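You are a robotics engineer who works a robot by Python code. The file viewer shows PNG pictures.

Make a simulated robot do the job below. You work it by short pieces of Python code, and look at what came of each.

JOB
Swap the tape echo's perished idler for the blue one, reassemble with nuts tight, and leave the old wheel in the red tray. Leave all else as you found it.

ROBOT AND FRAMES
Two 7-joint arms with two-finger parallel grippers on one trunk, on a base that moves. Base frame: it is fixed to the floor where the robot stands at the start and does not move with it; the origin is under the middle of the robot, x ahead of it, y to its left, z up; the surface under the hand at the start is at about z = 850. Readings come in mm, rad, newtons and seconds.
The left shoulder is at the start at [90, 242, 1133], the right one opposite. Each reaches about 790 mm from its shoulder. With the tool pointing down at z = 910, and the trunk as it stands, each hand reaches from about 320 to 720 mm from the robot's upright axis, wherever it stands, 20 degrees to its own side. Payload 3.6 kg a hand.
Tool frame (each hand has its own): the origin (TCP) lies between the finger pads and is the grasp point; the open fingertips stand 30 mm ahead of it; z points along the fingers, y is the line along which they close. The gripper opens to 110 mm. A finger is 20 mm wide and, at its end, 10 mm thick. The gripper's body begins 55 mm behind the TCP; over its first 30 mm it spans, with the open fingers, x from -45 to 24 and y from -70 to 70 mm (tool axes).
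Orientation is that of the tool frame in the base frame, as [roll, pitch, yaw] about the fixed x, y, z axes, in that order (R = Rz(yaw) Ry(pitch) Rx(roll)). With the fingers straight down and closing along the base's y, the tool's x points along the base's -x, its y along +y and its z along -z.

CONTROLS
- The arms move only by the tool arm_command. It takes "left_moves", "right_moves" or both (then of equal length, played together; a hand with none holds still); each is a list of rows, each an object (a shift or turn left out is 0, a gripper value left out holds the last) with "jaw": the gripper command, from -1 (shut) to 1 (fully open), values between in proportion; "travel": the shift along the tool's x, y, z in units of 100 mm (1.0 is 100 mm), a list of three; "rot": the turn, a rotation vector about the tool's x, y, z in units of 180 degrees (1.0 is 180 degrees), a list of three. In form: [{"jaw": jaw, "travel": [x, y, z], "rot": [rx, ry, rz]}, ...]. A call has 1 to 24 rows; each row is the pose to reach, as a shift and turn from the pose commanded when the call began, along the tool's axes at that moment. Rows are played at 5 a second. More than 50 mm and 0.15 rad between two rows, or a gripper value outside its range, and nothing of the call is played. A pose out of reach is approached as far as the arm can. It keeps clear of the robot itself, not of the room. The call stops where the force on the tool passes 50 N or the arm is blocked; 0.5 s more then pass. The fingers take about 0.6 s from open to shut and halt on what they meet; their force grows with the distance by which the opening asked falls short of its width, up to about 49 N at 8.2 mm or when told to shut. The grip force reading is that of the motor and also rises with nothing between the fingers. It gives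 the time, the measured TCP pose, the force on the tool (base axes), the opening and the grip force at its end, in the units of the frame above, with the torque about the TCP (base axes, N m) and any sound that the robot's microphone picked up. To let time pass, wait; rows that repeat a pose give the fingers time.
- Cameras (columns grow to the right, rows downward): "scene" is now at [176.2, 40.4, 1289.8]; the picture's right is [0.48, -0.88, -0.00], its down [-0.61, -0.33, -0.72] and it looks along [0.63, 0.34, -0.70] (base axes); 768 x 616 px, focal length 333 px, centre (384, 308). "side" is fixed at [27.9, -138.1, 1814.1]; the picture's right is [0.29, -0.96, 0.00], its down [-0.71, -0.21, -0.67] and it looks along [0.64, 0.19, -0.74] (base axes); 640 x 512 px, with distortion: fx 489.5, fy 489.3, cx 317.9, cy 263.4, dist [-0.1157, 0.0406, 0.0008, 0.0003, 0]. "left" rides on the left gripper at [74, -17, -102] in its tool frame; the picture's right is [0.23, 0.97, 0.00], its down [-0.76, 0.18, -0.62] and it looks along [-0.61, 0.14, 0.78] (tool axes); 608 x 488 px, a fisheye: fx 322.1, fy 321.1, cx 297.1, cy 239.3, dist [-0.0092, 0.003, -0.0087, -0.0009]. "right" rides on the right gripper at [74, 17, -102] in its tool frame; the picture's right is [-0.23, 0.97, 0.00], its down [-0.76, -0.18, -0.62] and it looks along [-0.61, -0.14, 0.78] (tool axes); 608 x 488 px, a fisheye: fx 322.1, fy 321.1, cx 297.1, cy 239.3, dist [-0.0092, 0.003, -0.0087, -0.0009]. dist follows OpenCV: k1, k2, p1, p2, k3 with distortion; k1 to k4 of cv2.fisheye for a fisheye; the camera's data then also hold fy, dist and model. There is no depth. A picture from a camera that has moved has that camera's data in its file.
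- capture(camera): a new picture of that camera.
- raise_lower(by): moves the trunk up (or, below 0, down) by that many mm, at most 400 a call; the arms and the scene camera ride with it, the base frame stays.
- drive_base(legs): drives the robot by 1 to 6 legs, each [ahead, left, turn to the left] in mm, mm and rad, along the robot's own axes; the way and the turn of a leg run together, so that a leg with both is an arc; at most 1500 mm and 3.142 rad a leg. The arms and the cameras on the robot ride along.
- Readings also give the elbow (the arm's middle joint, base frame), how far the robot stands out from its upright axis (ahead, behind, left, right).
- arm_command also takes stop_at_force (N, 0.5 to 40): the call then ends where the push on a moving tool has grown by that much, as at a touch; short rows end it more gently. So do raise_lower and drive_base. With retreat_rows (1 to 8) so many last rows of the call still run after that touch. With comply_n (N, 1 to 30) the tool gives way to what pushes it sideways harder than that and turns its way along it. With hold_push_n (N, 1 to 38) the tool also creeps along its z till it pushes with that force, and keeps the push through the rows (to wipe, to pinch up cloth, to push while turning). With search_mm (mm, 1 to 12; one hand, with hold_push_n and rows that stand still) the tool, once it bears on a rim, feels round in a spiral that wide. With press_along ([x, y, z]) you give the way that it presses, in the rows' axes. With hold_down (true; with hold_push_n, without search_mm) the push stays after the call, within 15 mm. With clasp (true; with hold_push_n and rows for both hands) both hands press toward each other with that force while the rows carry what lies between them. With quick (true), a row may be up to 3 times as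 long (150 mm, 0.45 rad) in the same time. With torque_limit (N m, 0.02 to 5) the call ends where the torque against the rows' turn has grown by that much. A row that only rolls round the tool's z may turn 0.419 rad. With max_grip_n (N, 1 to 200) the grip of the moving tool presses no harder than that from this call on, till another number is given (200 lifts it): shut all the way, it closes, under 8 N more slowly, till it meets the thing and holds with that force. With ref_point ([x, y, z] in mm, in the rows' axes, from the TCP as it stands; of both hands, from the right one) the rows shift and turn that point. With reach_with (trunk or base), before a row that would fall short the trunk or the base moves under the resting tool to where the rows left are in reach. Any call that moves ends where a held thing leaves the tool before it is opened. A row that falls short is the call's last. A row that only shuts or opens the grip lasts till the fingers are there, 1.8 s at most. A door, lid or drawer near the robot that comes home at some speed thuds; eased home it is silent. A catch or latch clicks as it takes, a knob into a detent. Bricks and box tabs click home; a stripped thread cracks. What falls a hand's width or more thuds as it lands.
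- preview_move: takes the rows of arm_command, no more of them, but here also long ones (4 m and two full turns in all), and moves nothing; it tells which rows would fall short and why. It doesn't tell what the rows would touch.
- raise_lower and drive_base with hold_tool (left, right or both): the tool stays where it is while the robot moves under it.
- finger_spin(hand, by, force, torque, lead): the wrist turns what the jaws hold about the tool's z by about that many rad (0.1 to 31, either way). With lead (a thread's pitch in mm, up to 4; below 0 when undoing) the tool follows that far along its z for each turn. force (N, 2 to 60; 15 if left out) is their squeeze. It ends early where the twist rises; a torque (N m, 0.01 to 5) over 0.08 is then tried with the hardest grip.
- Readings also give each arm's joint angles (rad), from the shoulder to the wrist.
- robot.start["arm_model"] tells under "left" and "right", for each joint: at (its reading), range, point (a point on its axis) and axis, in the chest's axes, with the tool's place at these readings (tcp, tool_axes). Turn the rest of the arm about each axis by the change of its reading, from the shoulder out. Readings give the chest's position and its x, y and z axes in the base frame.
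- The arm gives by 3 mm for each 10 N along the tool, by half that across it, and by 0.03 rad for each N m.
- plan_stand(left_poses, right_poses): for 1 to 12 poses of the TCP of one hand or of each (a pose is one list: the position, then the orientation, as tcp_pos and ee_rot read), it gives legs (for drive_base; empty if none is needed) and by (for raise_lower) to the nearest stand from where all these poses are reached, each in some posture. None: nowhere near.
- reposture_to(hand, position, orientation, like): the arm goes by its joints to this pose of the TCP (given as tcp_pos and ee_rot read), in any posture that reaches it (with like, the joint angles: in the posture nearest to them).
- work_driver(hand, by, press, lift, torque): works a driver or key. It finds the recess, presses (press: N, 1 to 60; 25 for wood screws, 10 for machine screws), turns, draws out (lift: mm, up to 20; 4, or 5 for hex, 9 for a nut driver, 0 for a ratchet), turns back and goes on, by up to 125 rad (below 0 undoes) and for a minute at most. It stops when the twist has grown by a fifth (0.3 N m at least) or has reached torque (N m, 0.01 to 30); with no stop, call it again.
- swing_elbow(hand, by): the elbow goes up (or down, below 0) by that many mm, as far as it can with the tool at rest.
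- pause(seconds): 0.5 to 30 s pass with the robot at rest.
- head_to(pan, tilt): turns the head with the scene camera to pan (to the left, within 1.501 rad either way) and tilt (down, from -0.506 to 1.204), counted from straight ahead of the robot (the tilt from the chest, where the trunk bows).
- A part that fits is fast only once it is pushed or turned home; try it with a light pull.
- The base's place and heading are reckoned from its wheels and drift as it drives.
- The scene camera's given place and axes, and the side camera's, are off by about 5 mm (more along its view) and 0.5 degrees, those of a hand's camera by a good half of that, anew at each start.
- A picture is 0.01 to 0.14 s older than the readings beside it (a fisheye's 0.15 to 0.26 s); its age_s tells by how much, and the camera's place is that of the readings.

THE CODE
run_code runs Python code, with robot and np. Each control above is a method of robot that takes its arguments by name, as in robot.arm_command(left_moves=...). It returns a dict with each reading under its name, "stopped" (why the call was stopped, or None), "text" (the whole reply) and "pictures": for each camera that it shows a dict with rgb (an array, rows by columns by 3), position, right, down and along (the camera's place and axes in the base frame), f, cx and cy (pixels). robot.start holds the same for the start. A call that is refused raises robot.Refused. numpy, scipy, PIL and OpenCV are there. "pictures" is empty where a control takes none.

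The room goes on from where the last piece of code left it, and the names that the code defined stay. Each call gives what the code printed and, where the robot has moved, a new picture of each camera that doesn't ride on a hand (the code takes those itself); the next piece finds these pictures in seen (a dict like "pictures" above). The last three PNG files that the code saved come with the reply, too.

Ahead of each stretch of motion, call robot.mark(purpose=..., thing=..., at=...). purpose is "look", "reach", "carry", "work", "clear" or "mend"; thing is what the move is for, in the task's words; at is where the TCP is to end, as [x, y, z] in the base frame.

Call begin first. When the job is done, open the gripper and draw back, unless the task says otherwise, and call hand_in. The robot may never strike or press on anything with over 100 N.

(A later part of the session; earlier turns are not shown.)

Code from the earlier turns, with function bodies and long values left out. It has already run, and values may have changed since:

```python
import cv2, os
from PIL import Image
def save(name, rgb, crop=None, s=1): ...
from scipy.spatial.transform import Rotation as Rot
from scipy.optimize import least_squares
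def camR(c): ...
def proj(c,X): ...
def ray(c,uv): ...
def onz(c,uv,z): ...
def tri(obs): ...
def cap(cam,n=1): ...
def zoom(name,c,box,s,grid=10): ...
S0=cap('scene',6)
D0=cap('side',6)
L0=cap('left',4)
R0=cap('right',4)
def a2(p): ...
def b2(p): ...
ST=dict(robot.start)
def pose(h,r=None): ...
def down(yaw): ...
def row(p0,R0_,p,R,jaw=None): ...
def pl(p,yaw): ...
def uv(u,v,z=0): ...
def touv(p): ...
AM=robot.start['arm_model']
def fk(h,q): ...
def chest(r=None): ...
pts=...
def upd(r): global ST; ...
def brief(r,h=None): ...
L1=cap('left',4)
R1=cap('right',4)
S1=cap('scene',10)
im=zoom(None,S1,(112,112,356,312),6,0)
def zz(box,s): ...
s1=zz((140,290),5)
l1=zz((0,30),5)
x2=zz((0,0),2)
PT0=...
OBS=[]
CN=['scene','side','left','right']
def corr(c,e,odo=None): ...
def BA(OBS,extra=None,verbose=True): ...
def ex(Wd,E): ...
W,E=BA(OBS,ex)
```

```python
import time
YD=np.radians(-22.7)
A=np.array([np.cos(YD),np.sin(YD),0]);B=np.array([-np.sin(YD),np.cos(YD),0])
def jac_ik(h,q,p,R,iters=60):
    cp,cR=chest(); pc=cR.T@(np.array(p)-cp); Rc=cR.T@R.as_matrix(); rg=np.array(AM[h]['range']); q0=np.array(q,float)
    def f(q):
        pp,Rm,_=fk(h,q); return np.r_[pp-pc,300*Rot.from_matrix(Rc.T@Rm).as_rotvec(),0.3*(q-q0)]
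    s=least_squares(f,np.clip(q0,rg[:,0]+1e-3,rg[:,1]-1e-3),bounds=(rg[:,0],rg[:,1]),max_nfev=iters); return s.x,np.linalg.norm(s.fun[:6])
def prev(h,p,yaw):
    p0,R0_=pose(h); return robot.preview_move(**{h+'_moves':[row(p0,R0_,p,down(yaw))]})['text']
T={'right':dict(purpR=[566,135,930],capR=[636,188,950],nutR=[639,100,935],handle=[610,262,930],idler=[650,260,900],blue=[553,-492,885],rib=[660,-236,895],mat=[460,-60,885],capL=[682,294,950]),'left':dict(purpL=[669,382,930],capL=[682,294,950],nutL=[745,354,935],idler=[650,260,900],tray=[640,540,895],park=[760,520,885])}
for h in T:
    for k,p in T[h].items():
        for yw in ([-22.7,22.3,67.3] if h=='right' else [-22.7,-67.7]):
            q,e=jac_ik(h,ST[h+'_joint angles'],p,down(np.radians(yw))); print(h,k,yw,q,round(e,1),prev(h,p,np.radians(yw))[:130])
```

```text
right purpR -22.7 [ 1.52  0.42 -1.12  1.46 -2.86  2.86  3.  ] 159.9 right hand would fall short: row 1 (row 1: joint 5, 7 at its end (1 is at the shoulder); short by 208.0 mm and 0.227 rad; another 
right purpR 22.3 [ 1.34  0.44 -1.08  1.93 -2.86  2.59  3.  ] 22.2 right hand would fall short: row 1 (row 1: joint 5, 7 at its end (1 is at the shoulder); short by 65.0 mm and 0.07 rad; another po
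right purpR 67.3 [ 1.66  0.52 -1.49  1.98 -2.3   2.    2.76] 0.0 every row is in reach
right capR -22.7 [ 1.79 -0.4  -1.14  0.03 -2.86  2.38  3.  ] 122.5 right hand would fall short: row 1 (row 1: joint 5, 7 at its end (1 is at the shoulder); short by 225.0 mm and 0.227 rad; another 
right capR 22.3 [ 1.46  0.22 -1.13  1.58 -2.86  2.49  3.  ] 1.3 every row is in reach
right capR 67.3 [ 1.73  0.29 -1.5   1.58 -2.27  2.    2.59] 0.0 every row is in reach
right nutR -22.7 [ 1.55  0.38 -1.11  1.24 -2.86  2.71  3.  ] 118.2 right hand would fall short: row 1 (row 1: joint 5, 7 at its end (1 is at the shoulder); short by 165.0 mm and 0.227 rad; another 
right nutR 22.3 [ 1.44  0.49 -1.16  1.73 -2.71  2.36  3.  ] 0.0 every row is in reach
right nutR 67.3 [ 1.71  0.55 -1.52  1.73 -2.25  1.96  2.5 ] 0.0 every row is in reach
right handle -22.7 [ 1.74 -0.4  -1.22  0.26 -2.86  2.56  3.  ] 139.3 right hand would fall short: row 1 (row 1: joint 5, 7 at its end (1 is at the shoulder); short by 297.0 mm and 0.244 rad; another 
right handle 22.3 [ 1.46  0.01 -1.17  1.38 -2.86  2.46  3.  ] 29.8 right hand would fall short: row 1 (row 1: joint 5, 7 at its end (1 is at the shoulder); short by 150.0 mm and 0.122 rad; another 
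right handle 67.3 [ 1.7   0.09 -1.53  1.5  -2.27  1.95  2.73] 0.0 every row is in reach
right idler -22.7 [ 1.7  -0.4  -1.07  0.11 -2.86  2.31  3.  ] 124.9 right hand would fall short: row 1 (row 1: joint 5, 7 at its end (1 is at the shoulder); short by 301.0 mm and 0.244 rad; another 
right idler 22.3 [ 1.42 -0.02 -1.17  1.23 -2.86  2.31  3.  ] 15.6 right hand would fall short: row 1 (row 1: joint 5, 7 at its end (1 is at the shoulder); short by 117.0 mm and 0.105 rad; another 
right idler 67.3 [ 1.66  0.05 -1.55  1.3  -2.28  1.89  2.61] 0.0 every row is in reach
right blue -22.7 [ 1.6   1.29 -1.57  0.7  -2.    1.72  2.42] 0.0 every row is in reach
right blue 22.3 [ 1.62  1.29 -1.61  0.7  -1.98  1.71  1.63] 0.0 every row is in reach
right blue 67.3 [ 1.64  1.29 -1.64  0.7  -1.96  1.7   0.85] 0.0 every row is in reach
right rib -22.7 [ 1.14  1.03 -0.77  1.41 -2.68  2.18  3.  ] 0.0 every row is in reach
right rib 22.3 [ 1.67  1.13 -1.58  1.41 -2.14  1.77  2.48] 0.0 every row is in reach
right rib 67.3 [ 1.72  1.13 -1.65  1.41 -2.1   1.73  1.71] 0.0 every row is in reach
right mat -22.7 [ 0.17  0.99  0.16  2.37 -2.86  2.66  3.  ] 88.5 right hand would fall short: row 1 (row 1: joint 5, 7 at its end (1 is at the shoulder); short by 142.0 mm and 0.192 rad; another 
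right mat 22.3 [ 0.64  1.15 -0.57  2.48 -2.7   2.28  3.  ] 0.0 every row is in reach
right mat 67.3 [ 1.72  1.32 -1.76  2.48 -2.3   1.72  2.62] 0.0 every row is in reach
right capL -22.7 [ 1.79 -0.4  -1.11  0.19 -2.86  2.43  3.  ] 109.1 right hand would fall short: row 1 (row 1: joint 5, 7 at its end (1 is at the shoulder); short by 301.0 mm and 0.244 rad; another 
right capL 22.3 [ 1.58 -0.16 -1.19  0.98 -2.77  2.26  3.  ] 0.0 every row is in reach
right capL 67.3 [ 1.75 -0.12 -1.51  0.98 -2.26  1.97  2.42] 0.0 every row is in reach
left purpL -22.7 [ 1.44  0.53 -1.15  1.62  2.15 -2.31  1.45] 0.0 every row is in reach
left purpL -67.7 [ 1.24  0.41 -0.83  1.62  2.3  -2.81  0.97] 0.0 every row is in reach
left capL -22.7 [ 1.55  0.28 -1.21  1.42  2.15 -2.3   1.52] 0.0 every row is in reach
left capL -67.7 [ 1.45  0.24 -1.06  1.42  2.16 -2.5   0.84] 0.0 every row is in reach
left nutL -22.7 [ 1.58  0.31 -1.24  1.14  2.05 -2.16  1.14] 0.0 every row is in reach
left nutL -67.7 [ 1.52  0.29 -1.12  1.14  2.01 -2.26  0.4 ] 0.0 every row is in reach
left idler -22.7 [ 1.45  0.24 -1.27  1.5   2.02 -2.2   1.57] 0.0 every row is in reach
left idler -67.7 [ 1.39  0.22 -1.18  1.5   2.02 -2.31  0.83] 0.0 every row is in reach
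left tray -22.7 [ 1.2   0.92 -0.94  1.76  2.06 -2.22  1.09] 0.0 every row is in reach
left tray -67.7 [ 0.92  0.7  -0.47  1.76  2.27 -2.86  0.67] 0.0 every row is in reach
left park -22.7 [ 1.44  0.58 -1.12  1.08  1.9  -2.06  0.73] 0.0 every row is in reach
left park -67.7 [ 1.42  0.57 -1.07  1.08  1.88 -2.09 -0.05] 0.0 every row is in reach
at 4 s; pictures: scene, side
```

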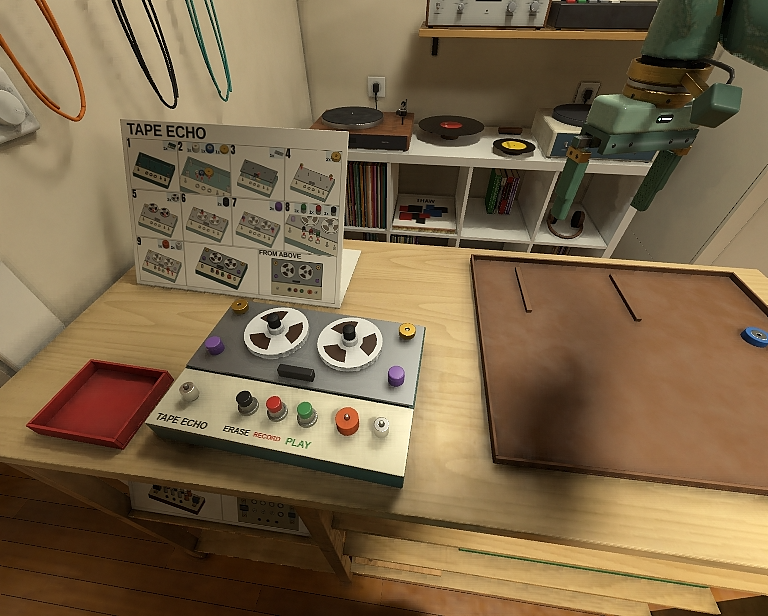

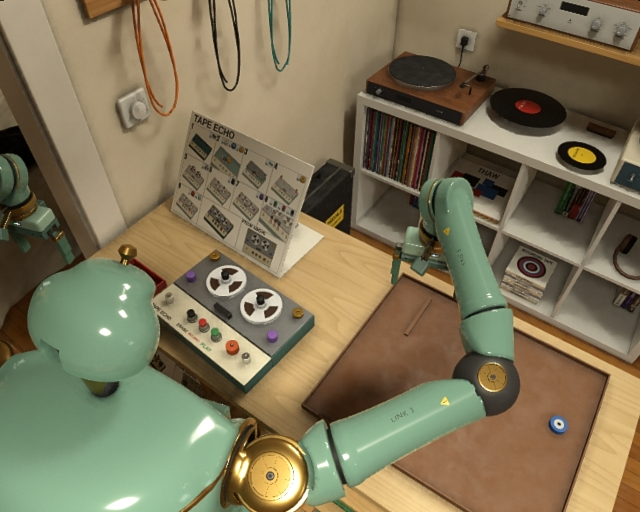

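```python
from scipy.spatial.transform import Slerp
def J(w): return float(np.clip(2*w/110-1,-1,1))
JAW={'left':1.0,'right':1.0}
def plan(h,wps,vmax=45,acc=14,rad=25,vend=0,start=None,wmax=0.13):
    """wps: (p,R|None,opening|None). Rounded polyline, eased. Returns absolute samples."""
    p0,R0_=start or pose(h); Ps=[p0];Rs=[R0_];Js=[JAW[h]]
    for w in wps:
        Ps.append(np.array(w[0],float)); Rs.append(w[1] if len(w)>1 and w[1] is not None else Rs[-1]); Js.append(J(w[2]) if len(w)>2 and w[2] is not None else Js[-1])
    n=len(Ps)-1; L=[np.linalg.norm(Ps[i+1]-Ps[i]) for i in range(n)]
    tt=np.linspace(0,n,400*n+1); Pp=np.array([np.interp(tt,range(n+1),[p[k] for p in Ps]) for k in range(3)]).T
    for i in range(1,n):
        r=rad[i-1] if np.ndim(rad) else rad
        a=min(r,L[i-1]*(.5 if i>1 else .95))/max(L[i-1],1e-6); b=min(r,L[i]*(.5 if i<n-1 else .95))/max(L[i],1e-6)
        if r<=0 or a*b==0: continue
        m=(tt>i-a)&(tt<i+b); s=np.where(tt[m]<i,.5*(tt[m]-i+a)/a,.5+.5*(tt[m]-i)/b)[:,None]
        Pp[m]=(1-s)**2*(Ps[i]+(Ps[i-1]-Ps[i])*a)+2*s*(1-s)*Ps[i]+s**2*(Ps[i]+(Ps[i+1]-Ps[i])*b)
    RR=Slerp(range(n+1),Rot.concatenate(Rs))(tt)
    ds=np.maximum(np.linalg.norm(np.diff(Pp,axis=0),axis=1),(RR[:-1].inv()*RR[1:]).magnitude()*vmax/wmax)+1e-6; s=np.r_[0,np.cumsum(ds)]
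    sm=(s[1:]+s[:-1])/2; v=np.minimum(vmax,np.minimum(np.sqrt(2*acc*sm),np.sqrt(2*acc*(s[-1]-sm)+vend**2))); t=np.r_[0,np.cumsum(ds/v)]
    N=max(1,int(np.ceil(t[-1]))); ti=np.interp(np.arange(1,N+1)*t[-1]/N,t,tt)
    sl=Slerp(range(n+1),Rot.concatenate(Rs))
    return [(np.array([np.interp(x,tt,Pp[:,k]) for k in range(3)]),sl(min(x,n)),float(np.interp(x,range(n+1),Js))) for x in ti]
def play(h,S,start=None,sendjaw=True,quiet=False,**kw):
    p0,R0_=start or pose(h)
    while S:
        c,S=S[:24],S[24:]
        r=upd(robot.arm_command(**{h+'_moves':[row(p0,R0_,p,R,j if sendjaw else None) for p,R,j in c]},**kw))
        if sendjaw: JAW[h]=c[-1][2]
        p0,R0_=c[-1][:2]
        if r['stopped']: break
    if not quiet: brief(r,h); extra(r)
    return r
def extra(r):
    ls=[l for l in r['text'].split('\n') if not l.startswith(('t:','left_','right_','trunk','robot x','stands','chest','head pan'))]
    if ls: print('  >>',ls)
def go(h,wps,vmax=45,acc=14,rad=25,start=None,**kw):
    S=plan(h,wps,vmax,acc,rad,start=start); return play(h,S,start=start,sendjaw=any(len(w)>2 and w[2] is not None for w in wps),**kw)
def mark(purpose,thing,at): robot.mark(purpose=purpose,thing=thing,at=[round(float(x),1) for x in at])
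def hc(h,n=3):
    c=cap(h,n); c['tcp']=pose(h); c['open']=ST[h+'_opening']; return c
for h,c in [('right',R1),('left',L1)]:
    p,R=pose(h); print(R.inv().apply(np.array(c['position'])-p), R.inv().apply(camR(c)).round(4).tolist())
RR_=down(YD+np.pi/2); RL_=down(YD)
def at(k,z): return np.array([W[k][0],W[k][1],z])
tgt=at('purpR',980); mark('reach','right purple knob',at('purpR',930))
r=go('right',[(at('purpR',1020)-30*B,RR_,42),(tgt,)],rad=40)
R2=hc('right'); save('r.png',R2['rgb'],s=2)
p,R=pose('right'); print(R.inv().apply(np.array(R2['position'])-p), R.inv().apply(camR(R2)).round(4).tolist())
```

```text
[  72.88   18.13 -102.79] [[-0.2245, 0.9744, -0.0002], [-0.7628, -0.1758, -0.6222], [-0.6063, -0.1396, 0.7828]]
[  72.77  -18.46 -104.19] [[0.2283, 0.9736, -0.0002], [-0.7614, 0.1784, -0.6232], [-0.6067, 0.1425, 0.7821]]
t=7.5 stopped=None
 right p=[565.9 136.4 981.1] rpy=[3.14, -0.002, -1.965] F=[0.4, -0.4, -0.1] T=[0.0, 0.0, -0.02] open=41.9 g=0.1 q=[1.775, 0.515, -1.452, 1.979, -2.217, 2.072, 2.728]
  >> ["right joints allow a turn about the tool's z of: [0.698, -5.934]"]
[  72.53   16.   -102.33] [[-0.2256, 0.9742, 0.001], [-0.7612, -0.1757, -0.6243], [-0.608, -0.1417, 0.7813]]
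at 7 s; pictures: scene, side, r.png
```

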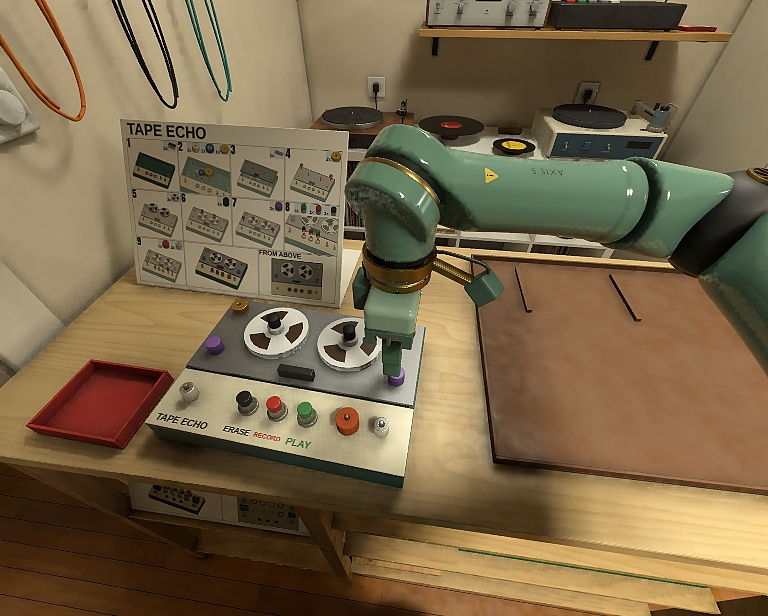

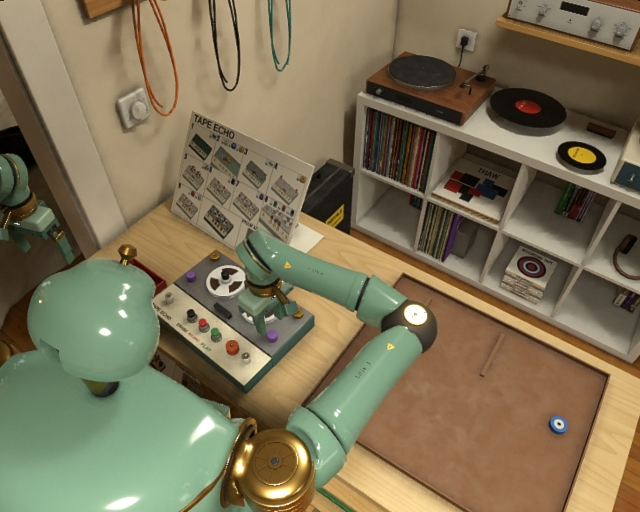

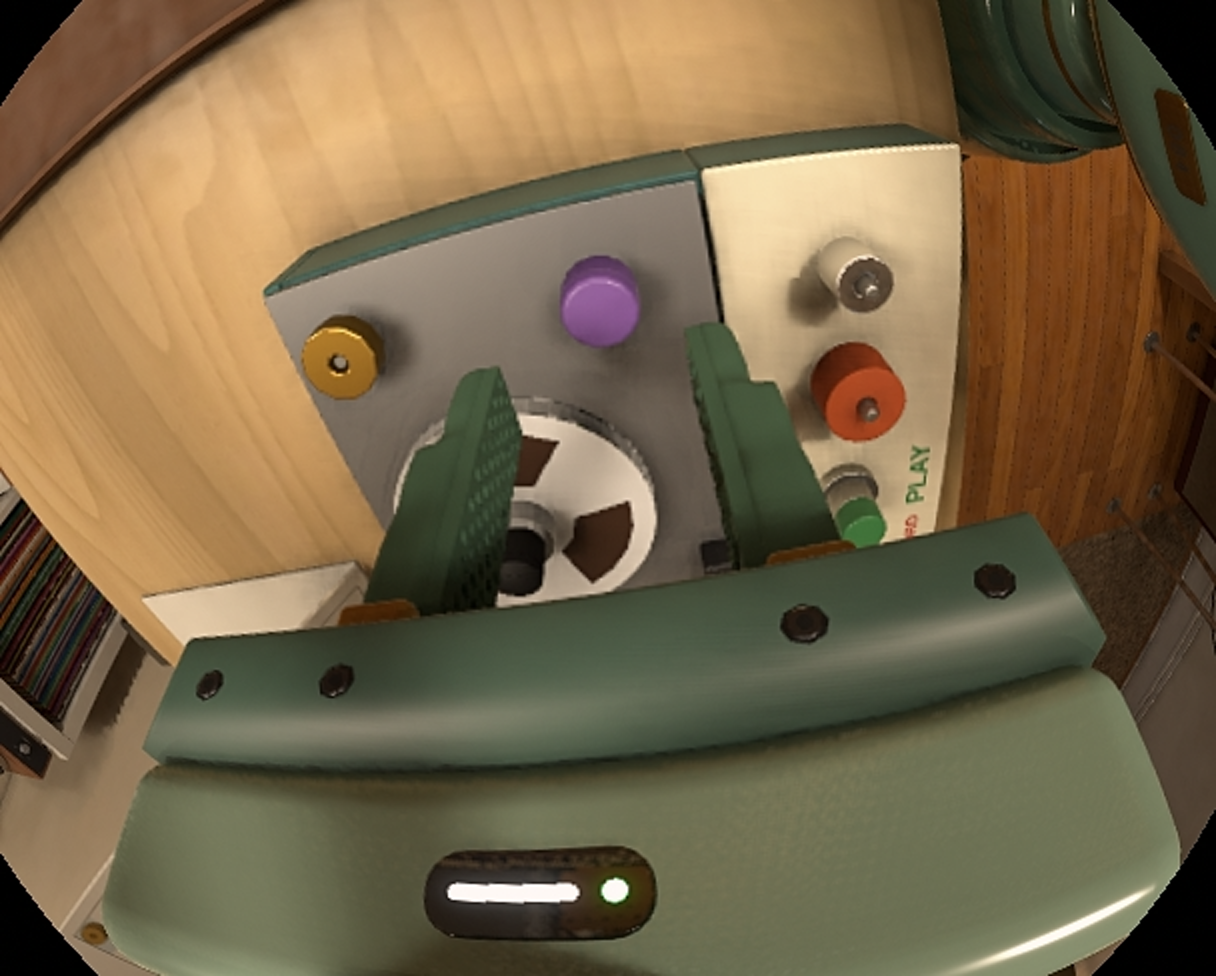

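```python
def toolcam(c,tcp):
    p,R=tcp; d=dict(c); d['position']=R.inv().apply(np.array(c['position'])-p); d['right'],d['down'],d['along']=R.inv().apply(camR(c)); return d
def ovl(im,box,s,uvs,col=(255,0,0),line=False,r=2):
    q=((np.atleast_2d(uvs)-np.array(box[:2])+.5)*s-.5)
    if line: cv2.polylines(im,[np.round(q*16).astype(np.int32)],False,col,1,cv2.LINE_AA,4)
    else:
        for u in q: cv2.circle(im,tuple(np.round(u*16).astype(int).tolist()),r*16,col,-1,cv2.LINE_AA,4)
    return im
def bright(c,g=0.7):
    d=dict(c); d['rgb']=(255*(c['rgb']/255.)**g).astype(np.uint8); return d
R2=hc('right',8)
tc=toolcam(R2,R2['tcp'])
ims=[]
for c,o,boxes in [(R2,41.9,[(215,170,285,240),(325,150,395,220)]),(R1,109.8,[(150,185,220,255),(395,140,465,210)])]:
    rowi=[]
    for b in boxes:
        im=zoom(None,bright(c),b,9)
        for sg in (1,-1): ovl(im,b,9,proj(tc,[[10,sg*o/2,0],[10,sg*o/2,30],[-10,sg*o/2,30],[-10,sg*o/2,0]]),line=True); ovl(im,b,9,proj(tc,[[0,sg*o/2,30]]))
        rowi.append(im)
    ims.append(np.hstack(rowi))
Image.fromarray(np.vstack(ims)).save('a.png')
zoom('b.png',R2,(125,110,345,215),7)
cp,cR=chest(); p,Rm,_=fk('right',ST['right_joint angles']); print(cp+cR@p, ST['right_tcp_pos'],ST['chest position'])
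for i in range(3): r=robot.capture(camera='right'); print(r['pictures']['right']['position'], list(r.keys()))
```

```text
[564.33 136.18 980.24] [565.9, 136.4, 981.1] [201.5, 225.8, 1135.6]
[ 523.5   75.7 1083.6] ['stopped', 'text', 'taken', 'pictures']
[ 523.5   75.7 1083.6] ['stopped', 'text', 'taken', 'pictures']
[ 523.5   75.7 1083.6] ['stopped', 'text', 'taken', 'pictures']
at 7 s; pictures: a.png, b.png
```

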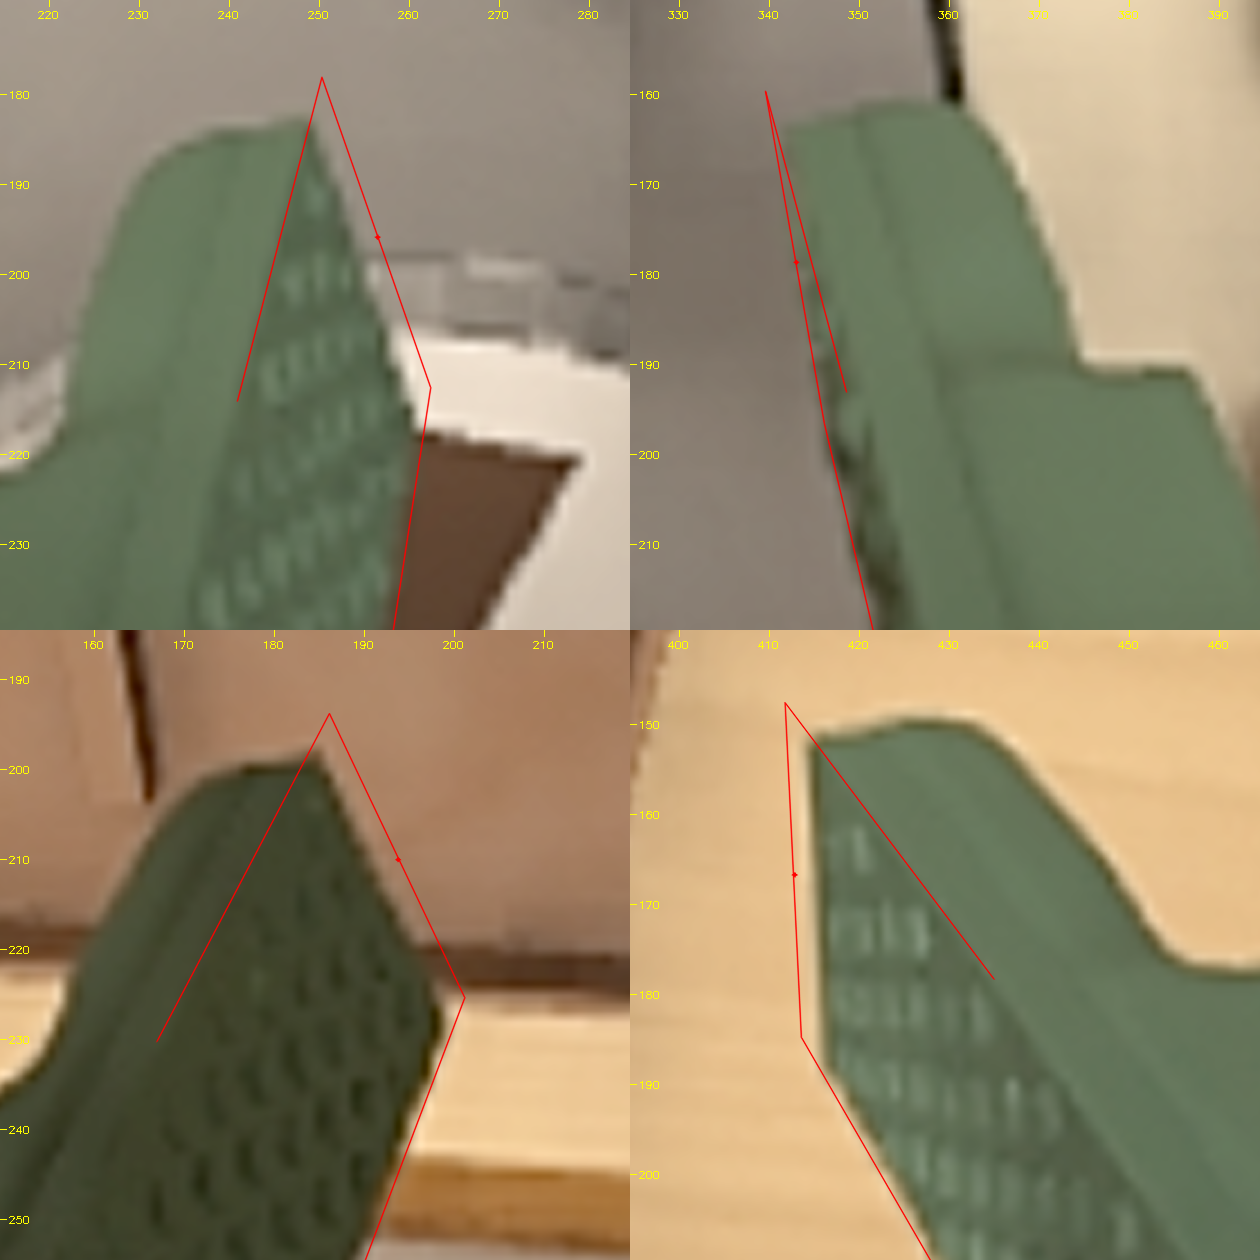

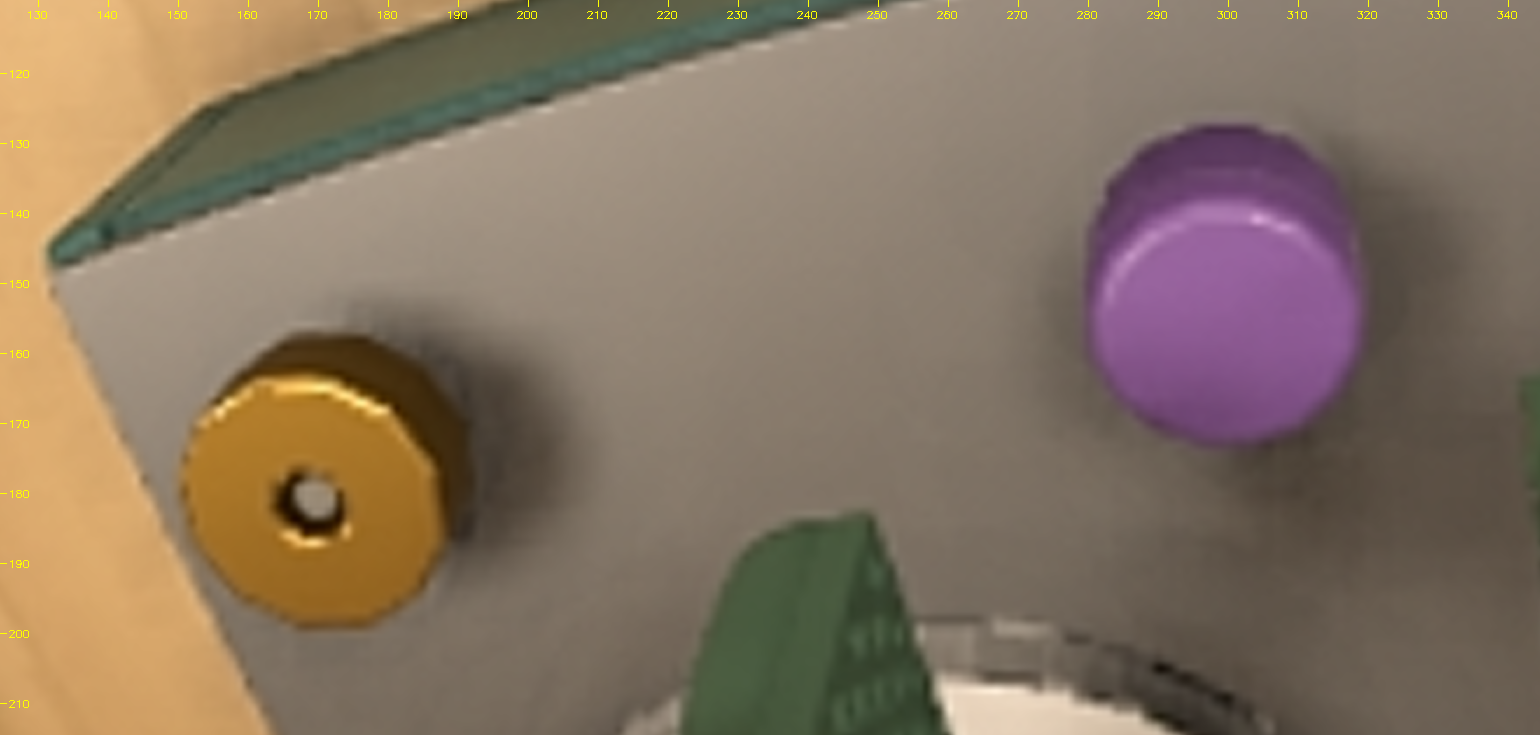

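```python
from scipy.ndimage import map_coordinates, gaussian_filter
def nomcam(h):
    s=1 if h=='right' else -1; c={k:v for k,v in (R1 if h=='right' else L1).items() if k!='rgb'}
    cs=[toolcam(R1,pose('right',R1ST)),] if False else None
    M=np.array([[-0.2250*s,0.9743,0],[-0.7617,-0.1759*s,-0.6233],[-0.6072,-0.1405*s,0.782]]); u_,_,vt=np.linalg.svd(M); M=u_@vt
    c['right'],c['down'],c['along']=M; c['position']=np.array([74,17*s,-102.]); return c
FP={'right':[([10,-20.95,30],(249.0,182.7)),([-10,-20.95,30],(260.8,217.7)),([10,20.95,30],(341.3,163.8)),([10,-54.9,30],(185,197.5)),([-10,-54.9,30],(199,229)),([10,54.9,30],(414.3,151.3)),([-10,54.9,30],(416.3,188))]}
def fitmount(h):
    c0=nomcam(h); X=np.array([a for a,b in FP[h]],float); uv_=np.array([b for a,b in FP[h]])
    f=lambda e: np.r_[((proj(corr(c0,e),X)-uv_)/.4).ravel(), e[:3]/2.5, e[3:]/.004]
    s=least_squares(f,np.zeros(6)); c=corr(c0,s.x); print(h,s.x*[1,1,1,1e3,1e3,1e3],c['position'],(proj(c,X)-uv_).ravel()); return c
TC={'right':fitmount('right')}
def wc(h,c,tcp=None):
    p,R=tcp or c['tcp']; d=dict(c); t=TC[h]; d['position']=p+R.apply(t['position']); d['right'],d['down'],d['along']=R.apply(camR(t)); return d
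def circ(x,y,z,r,n=72):
    a=np.linspace(0,2*np.pi,n,endpoint=False); return np.c_[x+r*np.cos(a),y+r*np.sin(a),np.full(n,z)]
def sil(c,x,y,r,z0,z1,n=24):
    """silhouette points of an upright cylinder seen from above: far half of top, sides, near half of bottom"""
    cp_=np.array(c['position']); a0=np.arctan2(cp_[1]-y,cp_[0]-x); d=np.hypot(cp_[0]-x,cp_[1]-y); h=np.arccos(min(r/d,.99))
    at_=np.linspace(a0+h,a0+2*np.pi-h,n); ab=np.linspace(a0-h,a0+h,n); P=lambda a,z:np.c_[x+r*np.cos(a),y+r*np.sin(a),z*np.ones(len(a))]
    zs=np.linspace(z1,z0,7)[1:-1]
    return np.vstack([P(at_,z1),P(np.full(5,a0-h),zs),P(ab,z0),P(np.full(5,a0+h),zs[::-1])])
def edges(c,uv_,rng=3.,closed=True):
    t=np.roll(uv_,-1,0)-np.roll(uv_,1,0) if closed else np.gradient(uv_,axis=0); nrm=np.c_[t[:,1],-t[:,0]]; nrm/=np.linalg.norm(nrm,axis=1)[:,None]+1e-9
    s=np.arange(-rng-1,rng+1.01,.25); q=uv_[:,None,:]+s[None,:,None]*nrm[:,None,:]
    im=c['rgb'].astype(float); pr=np.stack([map_coordinates(im[...,k],[q[...,1],q[...,0]],order=3,mode='nearest') for k in range(3)],-1)
    g=np.linalg.norm(pr[:,4:]-pr[:,:-4],axis=2); ss=s[2:-2]; g2=g*np.exp(-.5*(ss/(1.5*rng))**2); i=np.clip(g2.argmax(1),1,len(ss)-2); k=np.arange(len(i))
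    a,b,cc=g[k,i-1],g[k,i],g[k,i+1]; off=ss[i]+.25*np.clip(.5*(a-cc)/np.minimum(a-2*b+cc,-1e-6),-1,1)
    return uv_+off[:,None]*nrm,nrm,b
def fitshape(cs,fn,x0,free,rngs=(5,3,1.5),prior=None,mask=None,gmin=8):
    """fn(c,x)->closed 3D outline. free: indices fitted"""
    if isinstance(cs,dict): cs=[cs]
    x=np.array(x0,float)
    for rg in rngs:
        Ed=[edges(c,proj(c,fn(c,x)),rg) for c in cs]; Ws=[(e[2]>gmin)*(mask(c,e[0]) if mask else 1) for e,c in zip(Ed,cs)]
        def f(v):
            y=x.copy(); y[free]=v
            return np.concatenate([((proj(c,fn(c,y))-e[0])*e[1]).sum(1)*w for c,e,w in zip(cs,Ed,Ws)]+[(y-x0)[free]*(prior if prior is not None else 0.01)])
        s=least_squares(f,x[free],loss='cauchy',f_scale=.4,x_scale=1.0,diff_step=1e-6); x[free]=s.x
    return x,float(np.median(np.abs(s.fun[np.abs(s.fun)>0]))),Ed
cyl=lambda c,x: sil(c,*x)
ring=lambda c,x: circ(x[0],x[1],x[3],x[2],48)
def show(name,c,shapes,s=7,pad=25,g=.8,box=None):
    uvs=[proj(c,X) for X in shapes]; al=np.vstack(uvs)
    b=box or (int(al[:,0].min()-pad),int(al[:,1].min()-pad),int(al[:,0].max()+pad),int(al[:,1].max()+pad))
    im=zoom(None,bright(c,g),b,s)
    for u in uvs: ovl(im,b,s,u,(0,255,255),r=1)
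    if name: Image.fromarray(im).save(name)
    return im
c=wc('right',R2); print(c['position'],R2['position'])
x0=[*onz(c,(300,155),915)[:2],11,898,915]
xk,e,_=fitshape(c,cyl,x0,[0,1,2,3]); print(xk,e)
x0=[*onz(c,(169,181.5),914)[:2],13,904,914]
xn,e,_=fitshape(c,cyl,x0,[0,1,2,3]); print(xn,e)
show('a.png',c,[cyl(c,xk),cyl(c,xn)])
# wide-baseline check of heights
S1c=corr(S1,E['scene'])
for k,u in dict(nutR=(169,181.8),purpR=(300,155),FRtop=(959.5/2,144/2),seamR=(702/2,169/2),orange=(870/2,411/2),guideR=(868/2,289/2)).items():
    o=[(corr(ob[1],E[ob[0]]),ob[4]) for ob in OBS if ob[3]==k and not ob[2]]
    X,e=tri(o+[(c,u)]); print(k,X,W[k],np.array(e).ravel())
```

```text
right [-0.7  -0.92  3.7   1.06  0.82  1.38] [ 72.61  15.96 -98.54] [ 0.36 -0.65  0.94 -0.67 -0.62 -0.39 -0.97  0.27  0.5   0.72  0.12 -0.12 -0.37  0.94]
[ 523.5    75.61 1079.81] [ 523.5   75.7 1083.6]
[564.01 134.69  10.5  896.51 915.  ] 0.30586575522008785
[638.21 100.79  12.56 903.99 914.  ] 0.1893463418635564
nutR [639.22 100.45 913.49] [639.22  99.8  914.73] [-0.03  0.6   0.19 -0.08 -1.44  0.66]
purpR [563.97 134.26 918.34] [566.13 134.65 916.22] [ 0.64  0.64 -0.57  2.09]
FRtop [442.43 153.93 894.89] [443.17 153.99 893.53] [ 0.45  0.22 -0.09  0.82]
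seamR [519.21 121.71 895.83] [521.24 121.78 893.58] [ 0.5   0.29 -0.13  1.23]
orange [512.54 206.73 921.27] [513.04 207.09 921.41] [ 0.54  0.61 -0.47  1.44]
guideR [496.94 168.06 921.15] [497.98 168.59 919.56] [ 0.4   0.32 -0.23  1.01]
at 7 s; pictures: a.png
```

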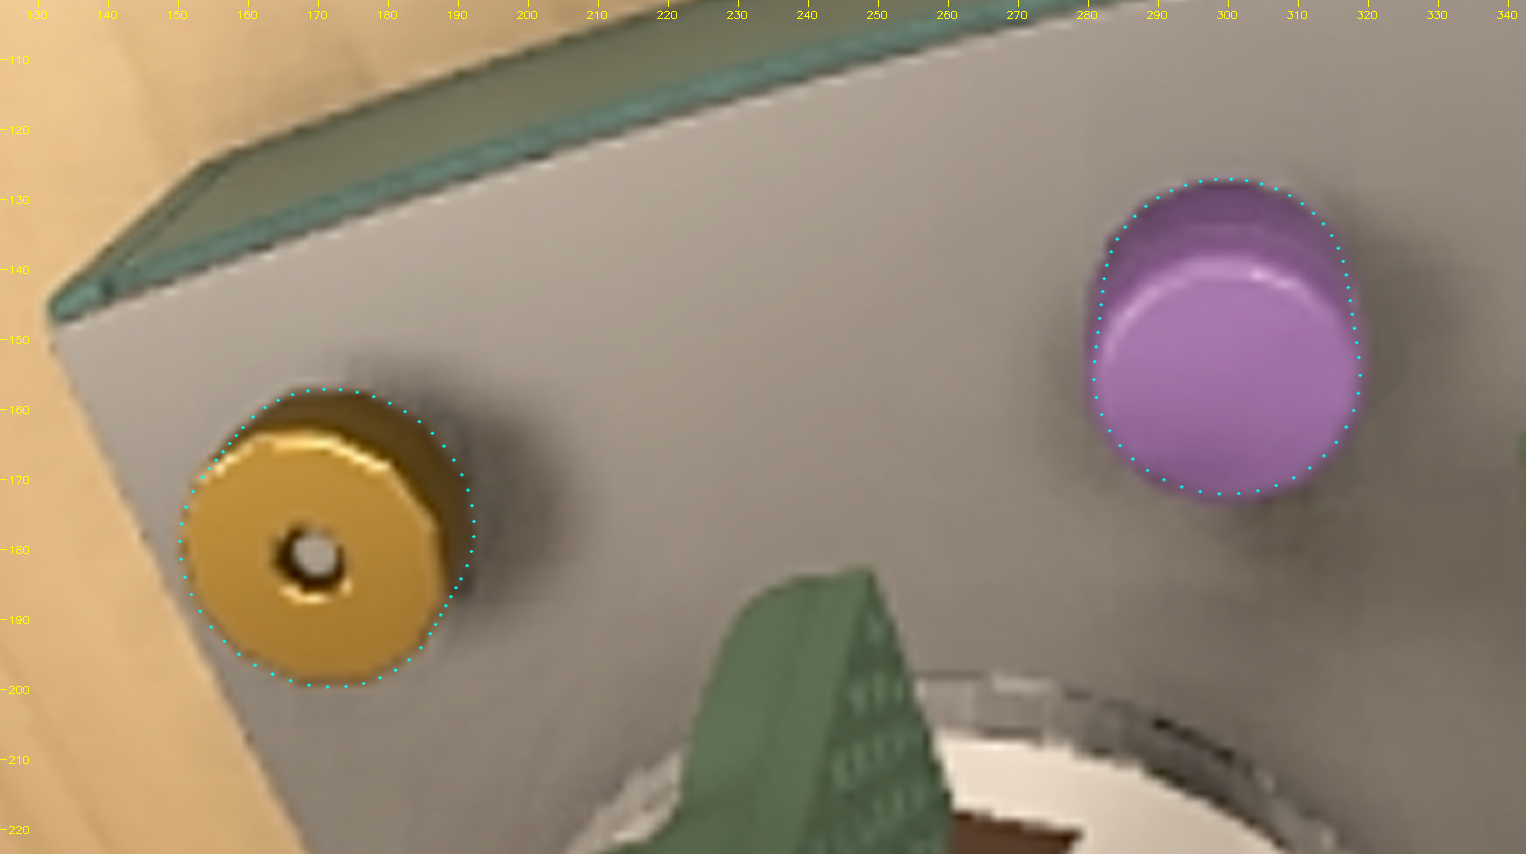

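```python
LOG=[]
def log(h,c,tgt=None):
    p,R=pose(h); cp,cR=chest(); pf,Rm,_=fk(h,ST[h+'_joint angles']); pf=cp+cR@pf
    M=camR(nomcam(h)); Rc=Rot.from_matrix(camR(c).T@M); pc=np.array(c['position'])-Rc.apply([73,17*(1 if h=='right' else -1),-103])
    LOG.append((h,p,pf,pc,tgt)); print('read',p,'fk',pf,'cam',pc,'tgt',tgt,'drot(mrad)',(R*Rc.inv()).as_rotvec()*1e3)
log('right',R2,tgt)
tgt=np.array([564.0,134.5,942]); r=go('right',[(tgt,RR_,38)],vmax=25,acc=10)
R3=hc('right',6); log('right',R3,tgt)
c3=wc('right',R3); c2=wc('right',R2)
xk3,e,_=fitshape(c3,cyl,xk,[0,1,2,3]); print(xk3,e)
xn3,e,_=fitshape(c3,cyl,xn,[0,1,2,3]); print(xn3,e)
print(fitshape([c2,c3],cyl,xk,[0,1,2,3,4])[:2]); print(fitshape([c2,c3],cyl,xn,[0,1,2,3,4])[:2])
show('a.png',c3,[cyl(c3,xk3),cyl(c3,xn3)],s=5,pad=45); save('r.png',R3['rgb'],s=2)
```

```text
read [565.9 136.4 981.1] fk [564.33 136.18 980.24] cam [567.19 136.46 980.52] tgt [566.13 134.65 980.  ] drot(mrad) [-0.45  1.43  0.61]
t=8.8 stopped=None
 right p=[563.7 133.2 940. ] rpy=[3.138, -0.003, -1.965] F=[-0.3, 0.3, 0.3] T=[0.0, -0.03, 0.03] open=38.1 g=0.1 q=[1.691, 0.529, -1.491, 1.997, -2.278, 2.009, 2.761]
  >> ["right joints allow a turn about the tool's z of: [0.524, -5.934]"]
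read [563.7 133.2 940. ] fk [562.39 132.88 939.51] cam [565.48 133.59 940.43] tgt [564.  134.5 942. ] drot(mrad) [0.45 0.79 2.01]
[562.98 134.14  11.21 899.97 915.  ] 0.2223026000723229
[636.42 100.72  12.3  903.59 914.  ] 0.226295331442858
(array([564.3 , 135.76,  10.92, 894.55, 912.43]), 0.40215919263633937)
(array([643.58, 102.23,  13.15, 895.5 , 906.22]), 0.34277405149641793)
at 9 s; pictures: scene, side, a.png, r.png
```

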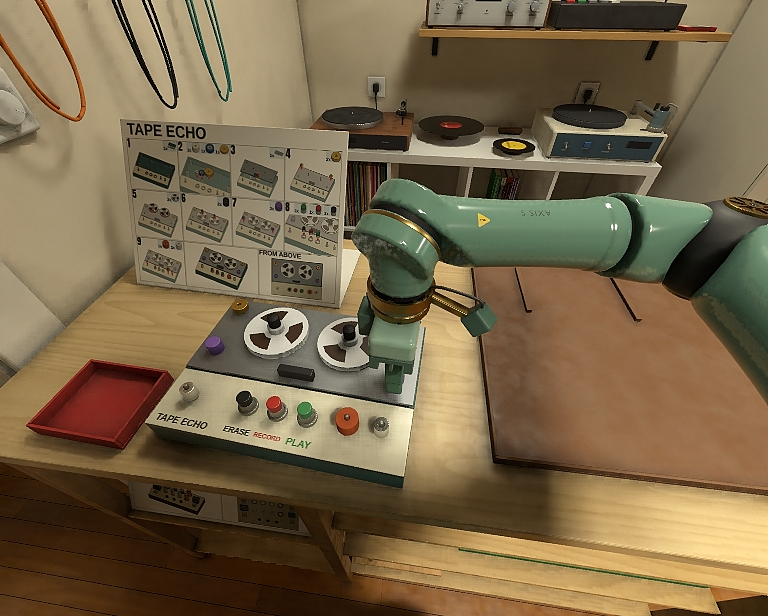

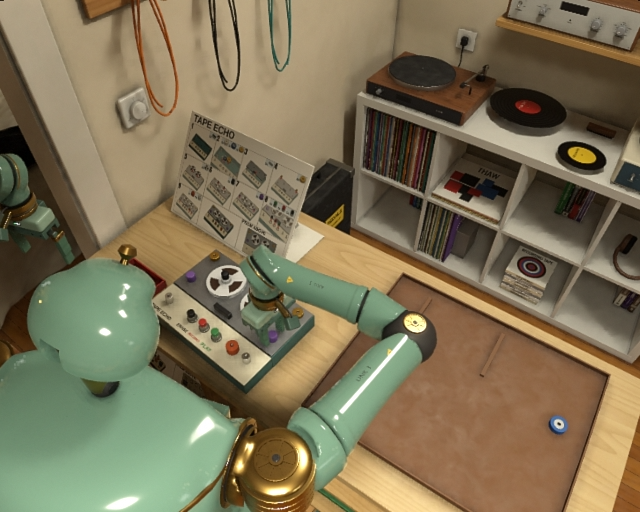

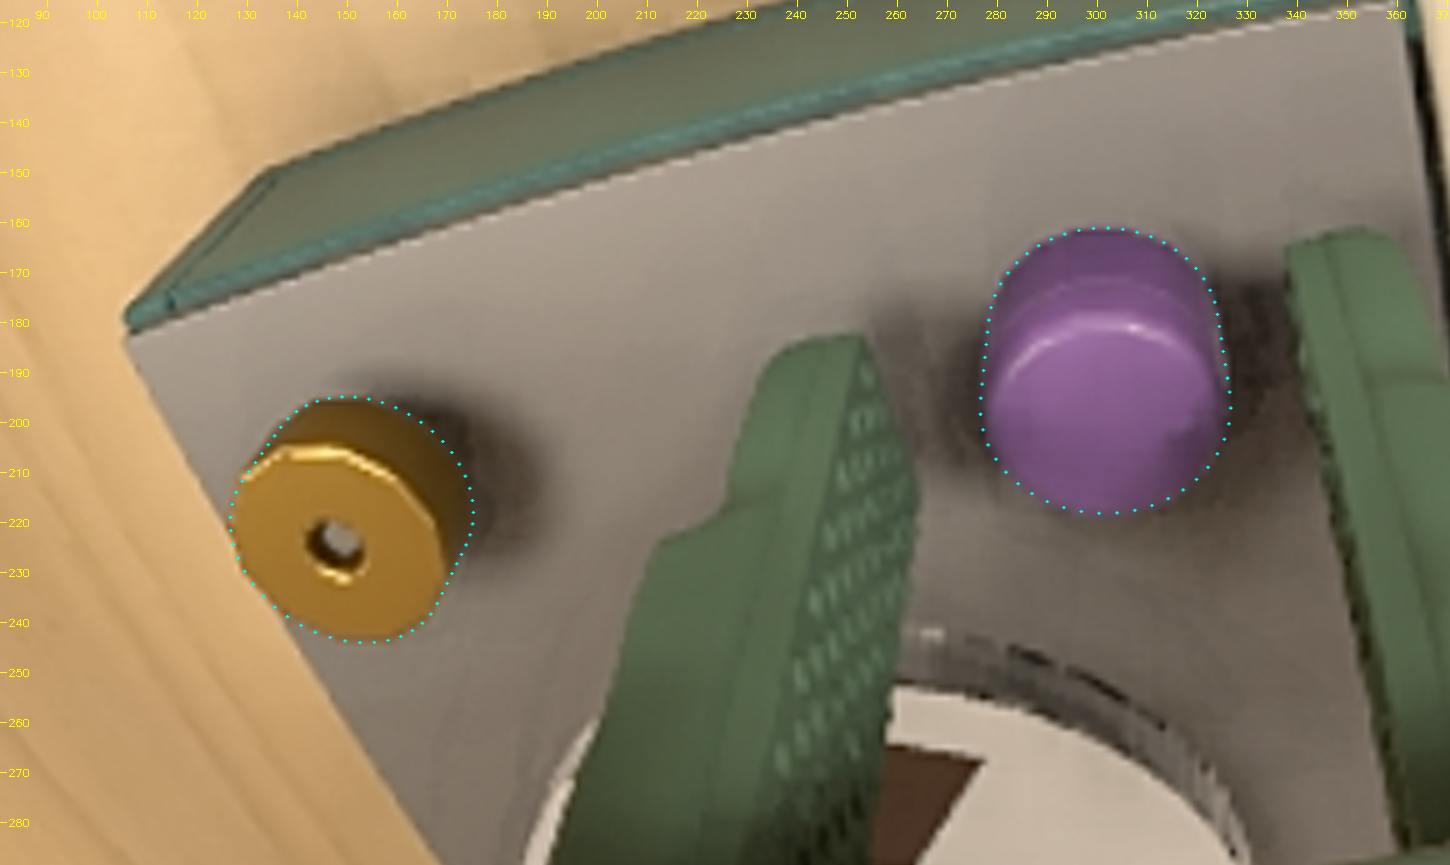

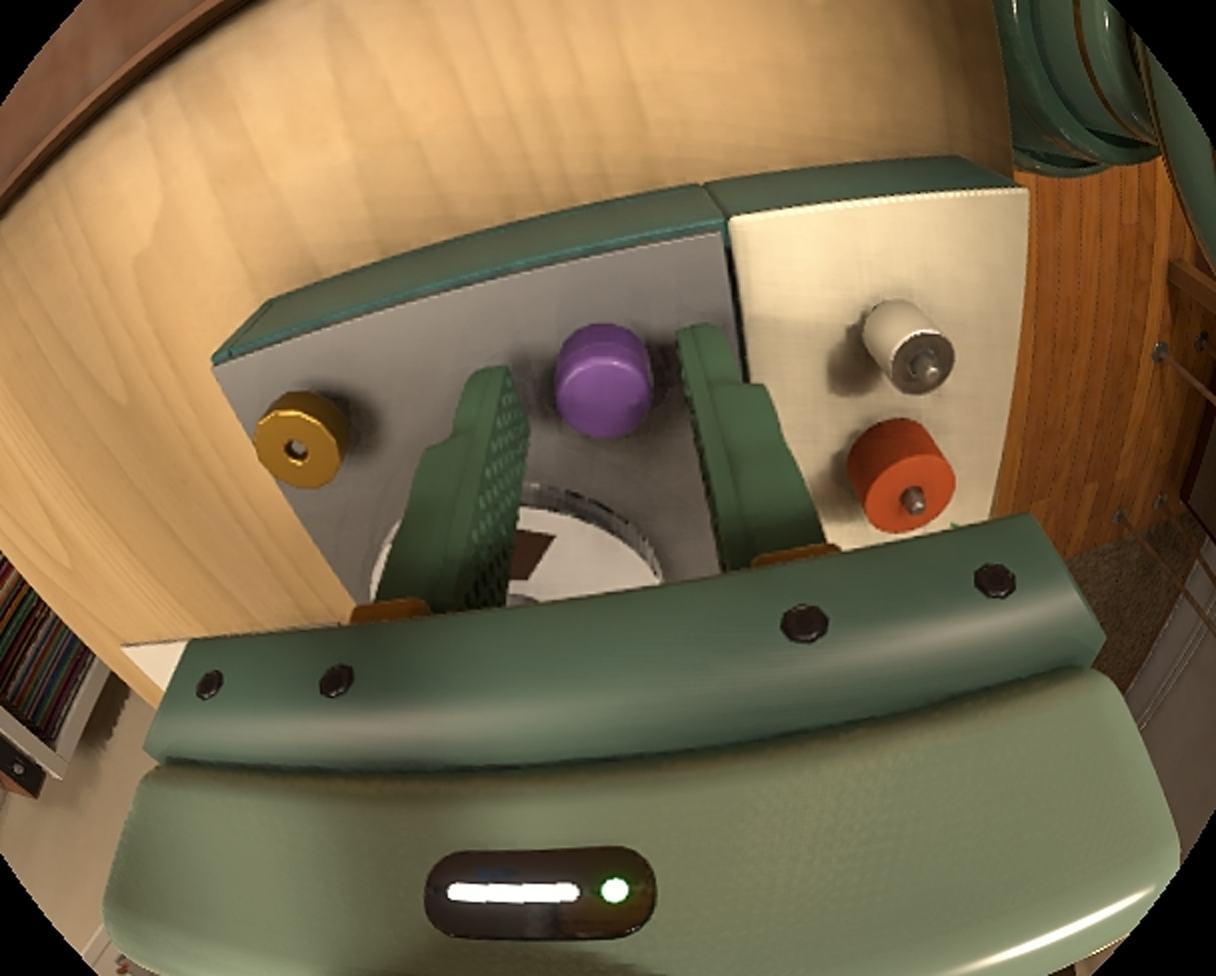

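```python
P2=dict(FRtop=(959.5,144),seamR=(702,169),deckBR=(265,296),nutR=(339,363),orange=(870,411),guideR=(868,289),FRbot=(908,124),BRbot=(308,248),seamRb=(684,150))
P3=dict(FRtop=(1028,188),seamR=(728,217),deckBR=(214,365),nutR=(296,448),orange=(915,505),guideR=(926,371),FRbot=(958,156),BRbot=(269,298),seamRb=(704,184))
ims=[]
for c,Pp in [(R2,P2),(R3,P3)]:
    rw=[]
    for k,p in Pp.items():
        u=np.array(x2(p)); b=(int(u[0])-8,int(u[1])-8,int(u[0])+8,int(u[1])+8); im=zoom(None,c,b,10,0); ovl(im,b,10,u,r=1); rw.append(im)
    ims.append(np.hstack(rw))
Image.fromarray(np.vstack(ims)).save('a.png')
for k in P2:
    X,e=tri([(c2,x2(P2[k])),(c3,x2(P3[k]))]); print(k,X,np.array(e).ravel(),W.get(k))
```

```text
FRtop [439.62 155.69 889.01] [ 0.02 -0.05 -0.03  0.06] [443.17 153.99 893.53]
seamR [518.56 122.13 890.95] [ 0.15 -0.08 -0.19  0.1 ] [521.24 121.78 893.58]
deckBR [657.6   68.41 887.95] [ 0.42  0.34 -0.5  -0.38] None
nutR [643.27 101.89 905.31] [ 0.12  0.06 -0.14 -0.07] [639.22  99.8  914.73]
orange [511.68 207.89 918.5 ] [ 0.09 -0.05 -0.11  0.06] [513.04 207.09 921.41]
guideR [495.94 169.24 917.85] [ 0.18 -0.14 -0.22  0.16] [497.98 168.59 919.56]
FRbot [438.31 156.95 845.7 ] [-0.1   0.19  0.12 -0.22] [443.39 154.21 853.94]
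BRbot [658.69  65.66 840.92] [ 0.48  0.38 -0.56 -0.43] None
seamRb [518.8  121.75 855.16] [ 0.57 -0.32 -0.68  0.38] None
at 9 s; pictures: a.png
```

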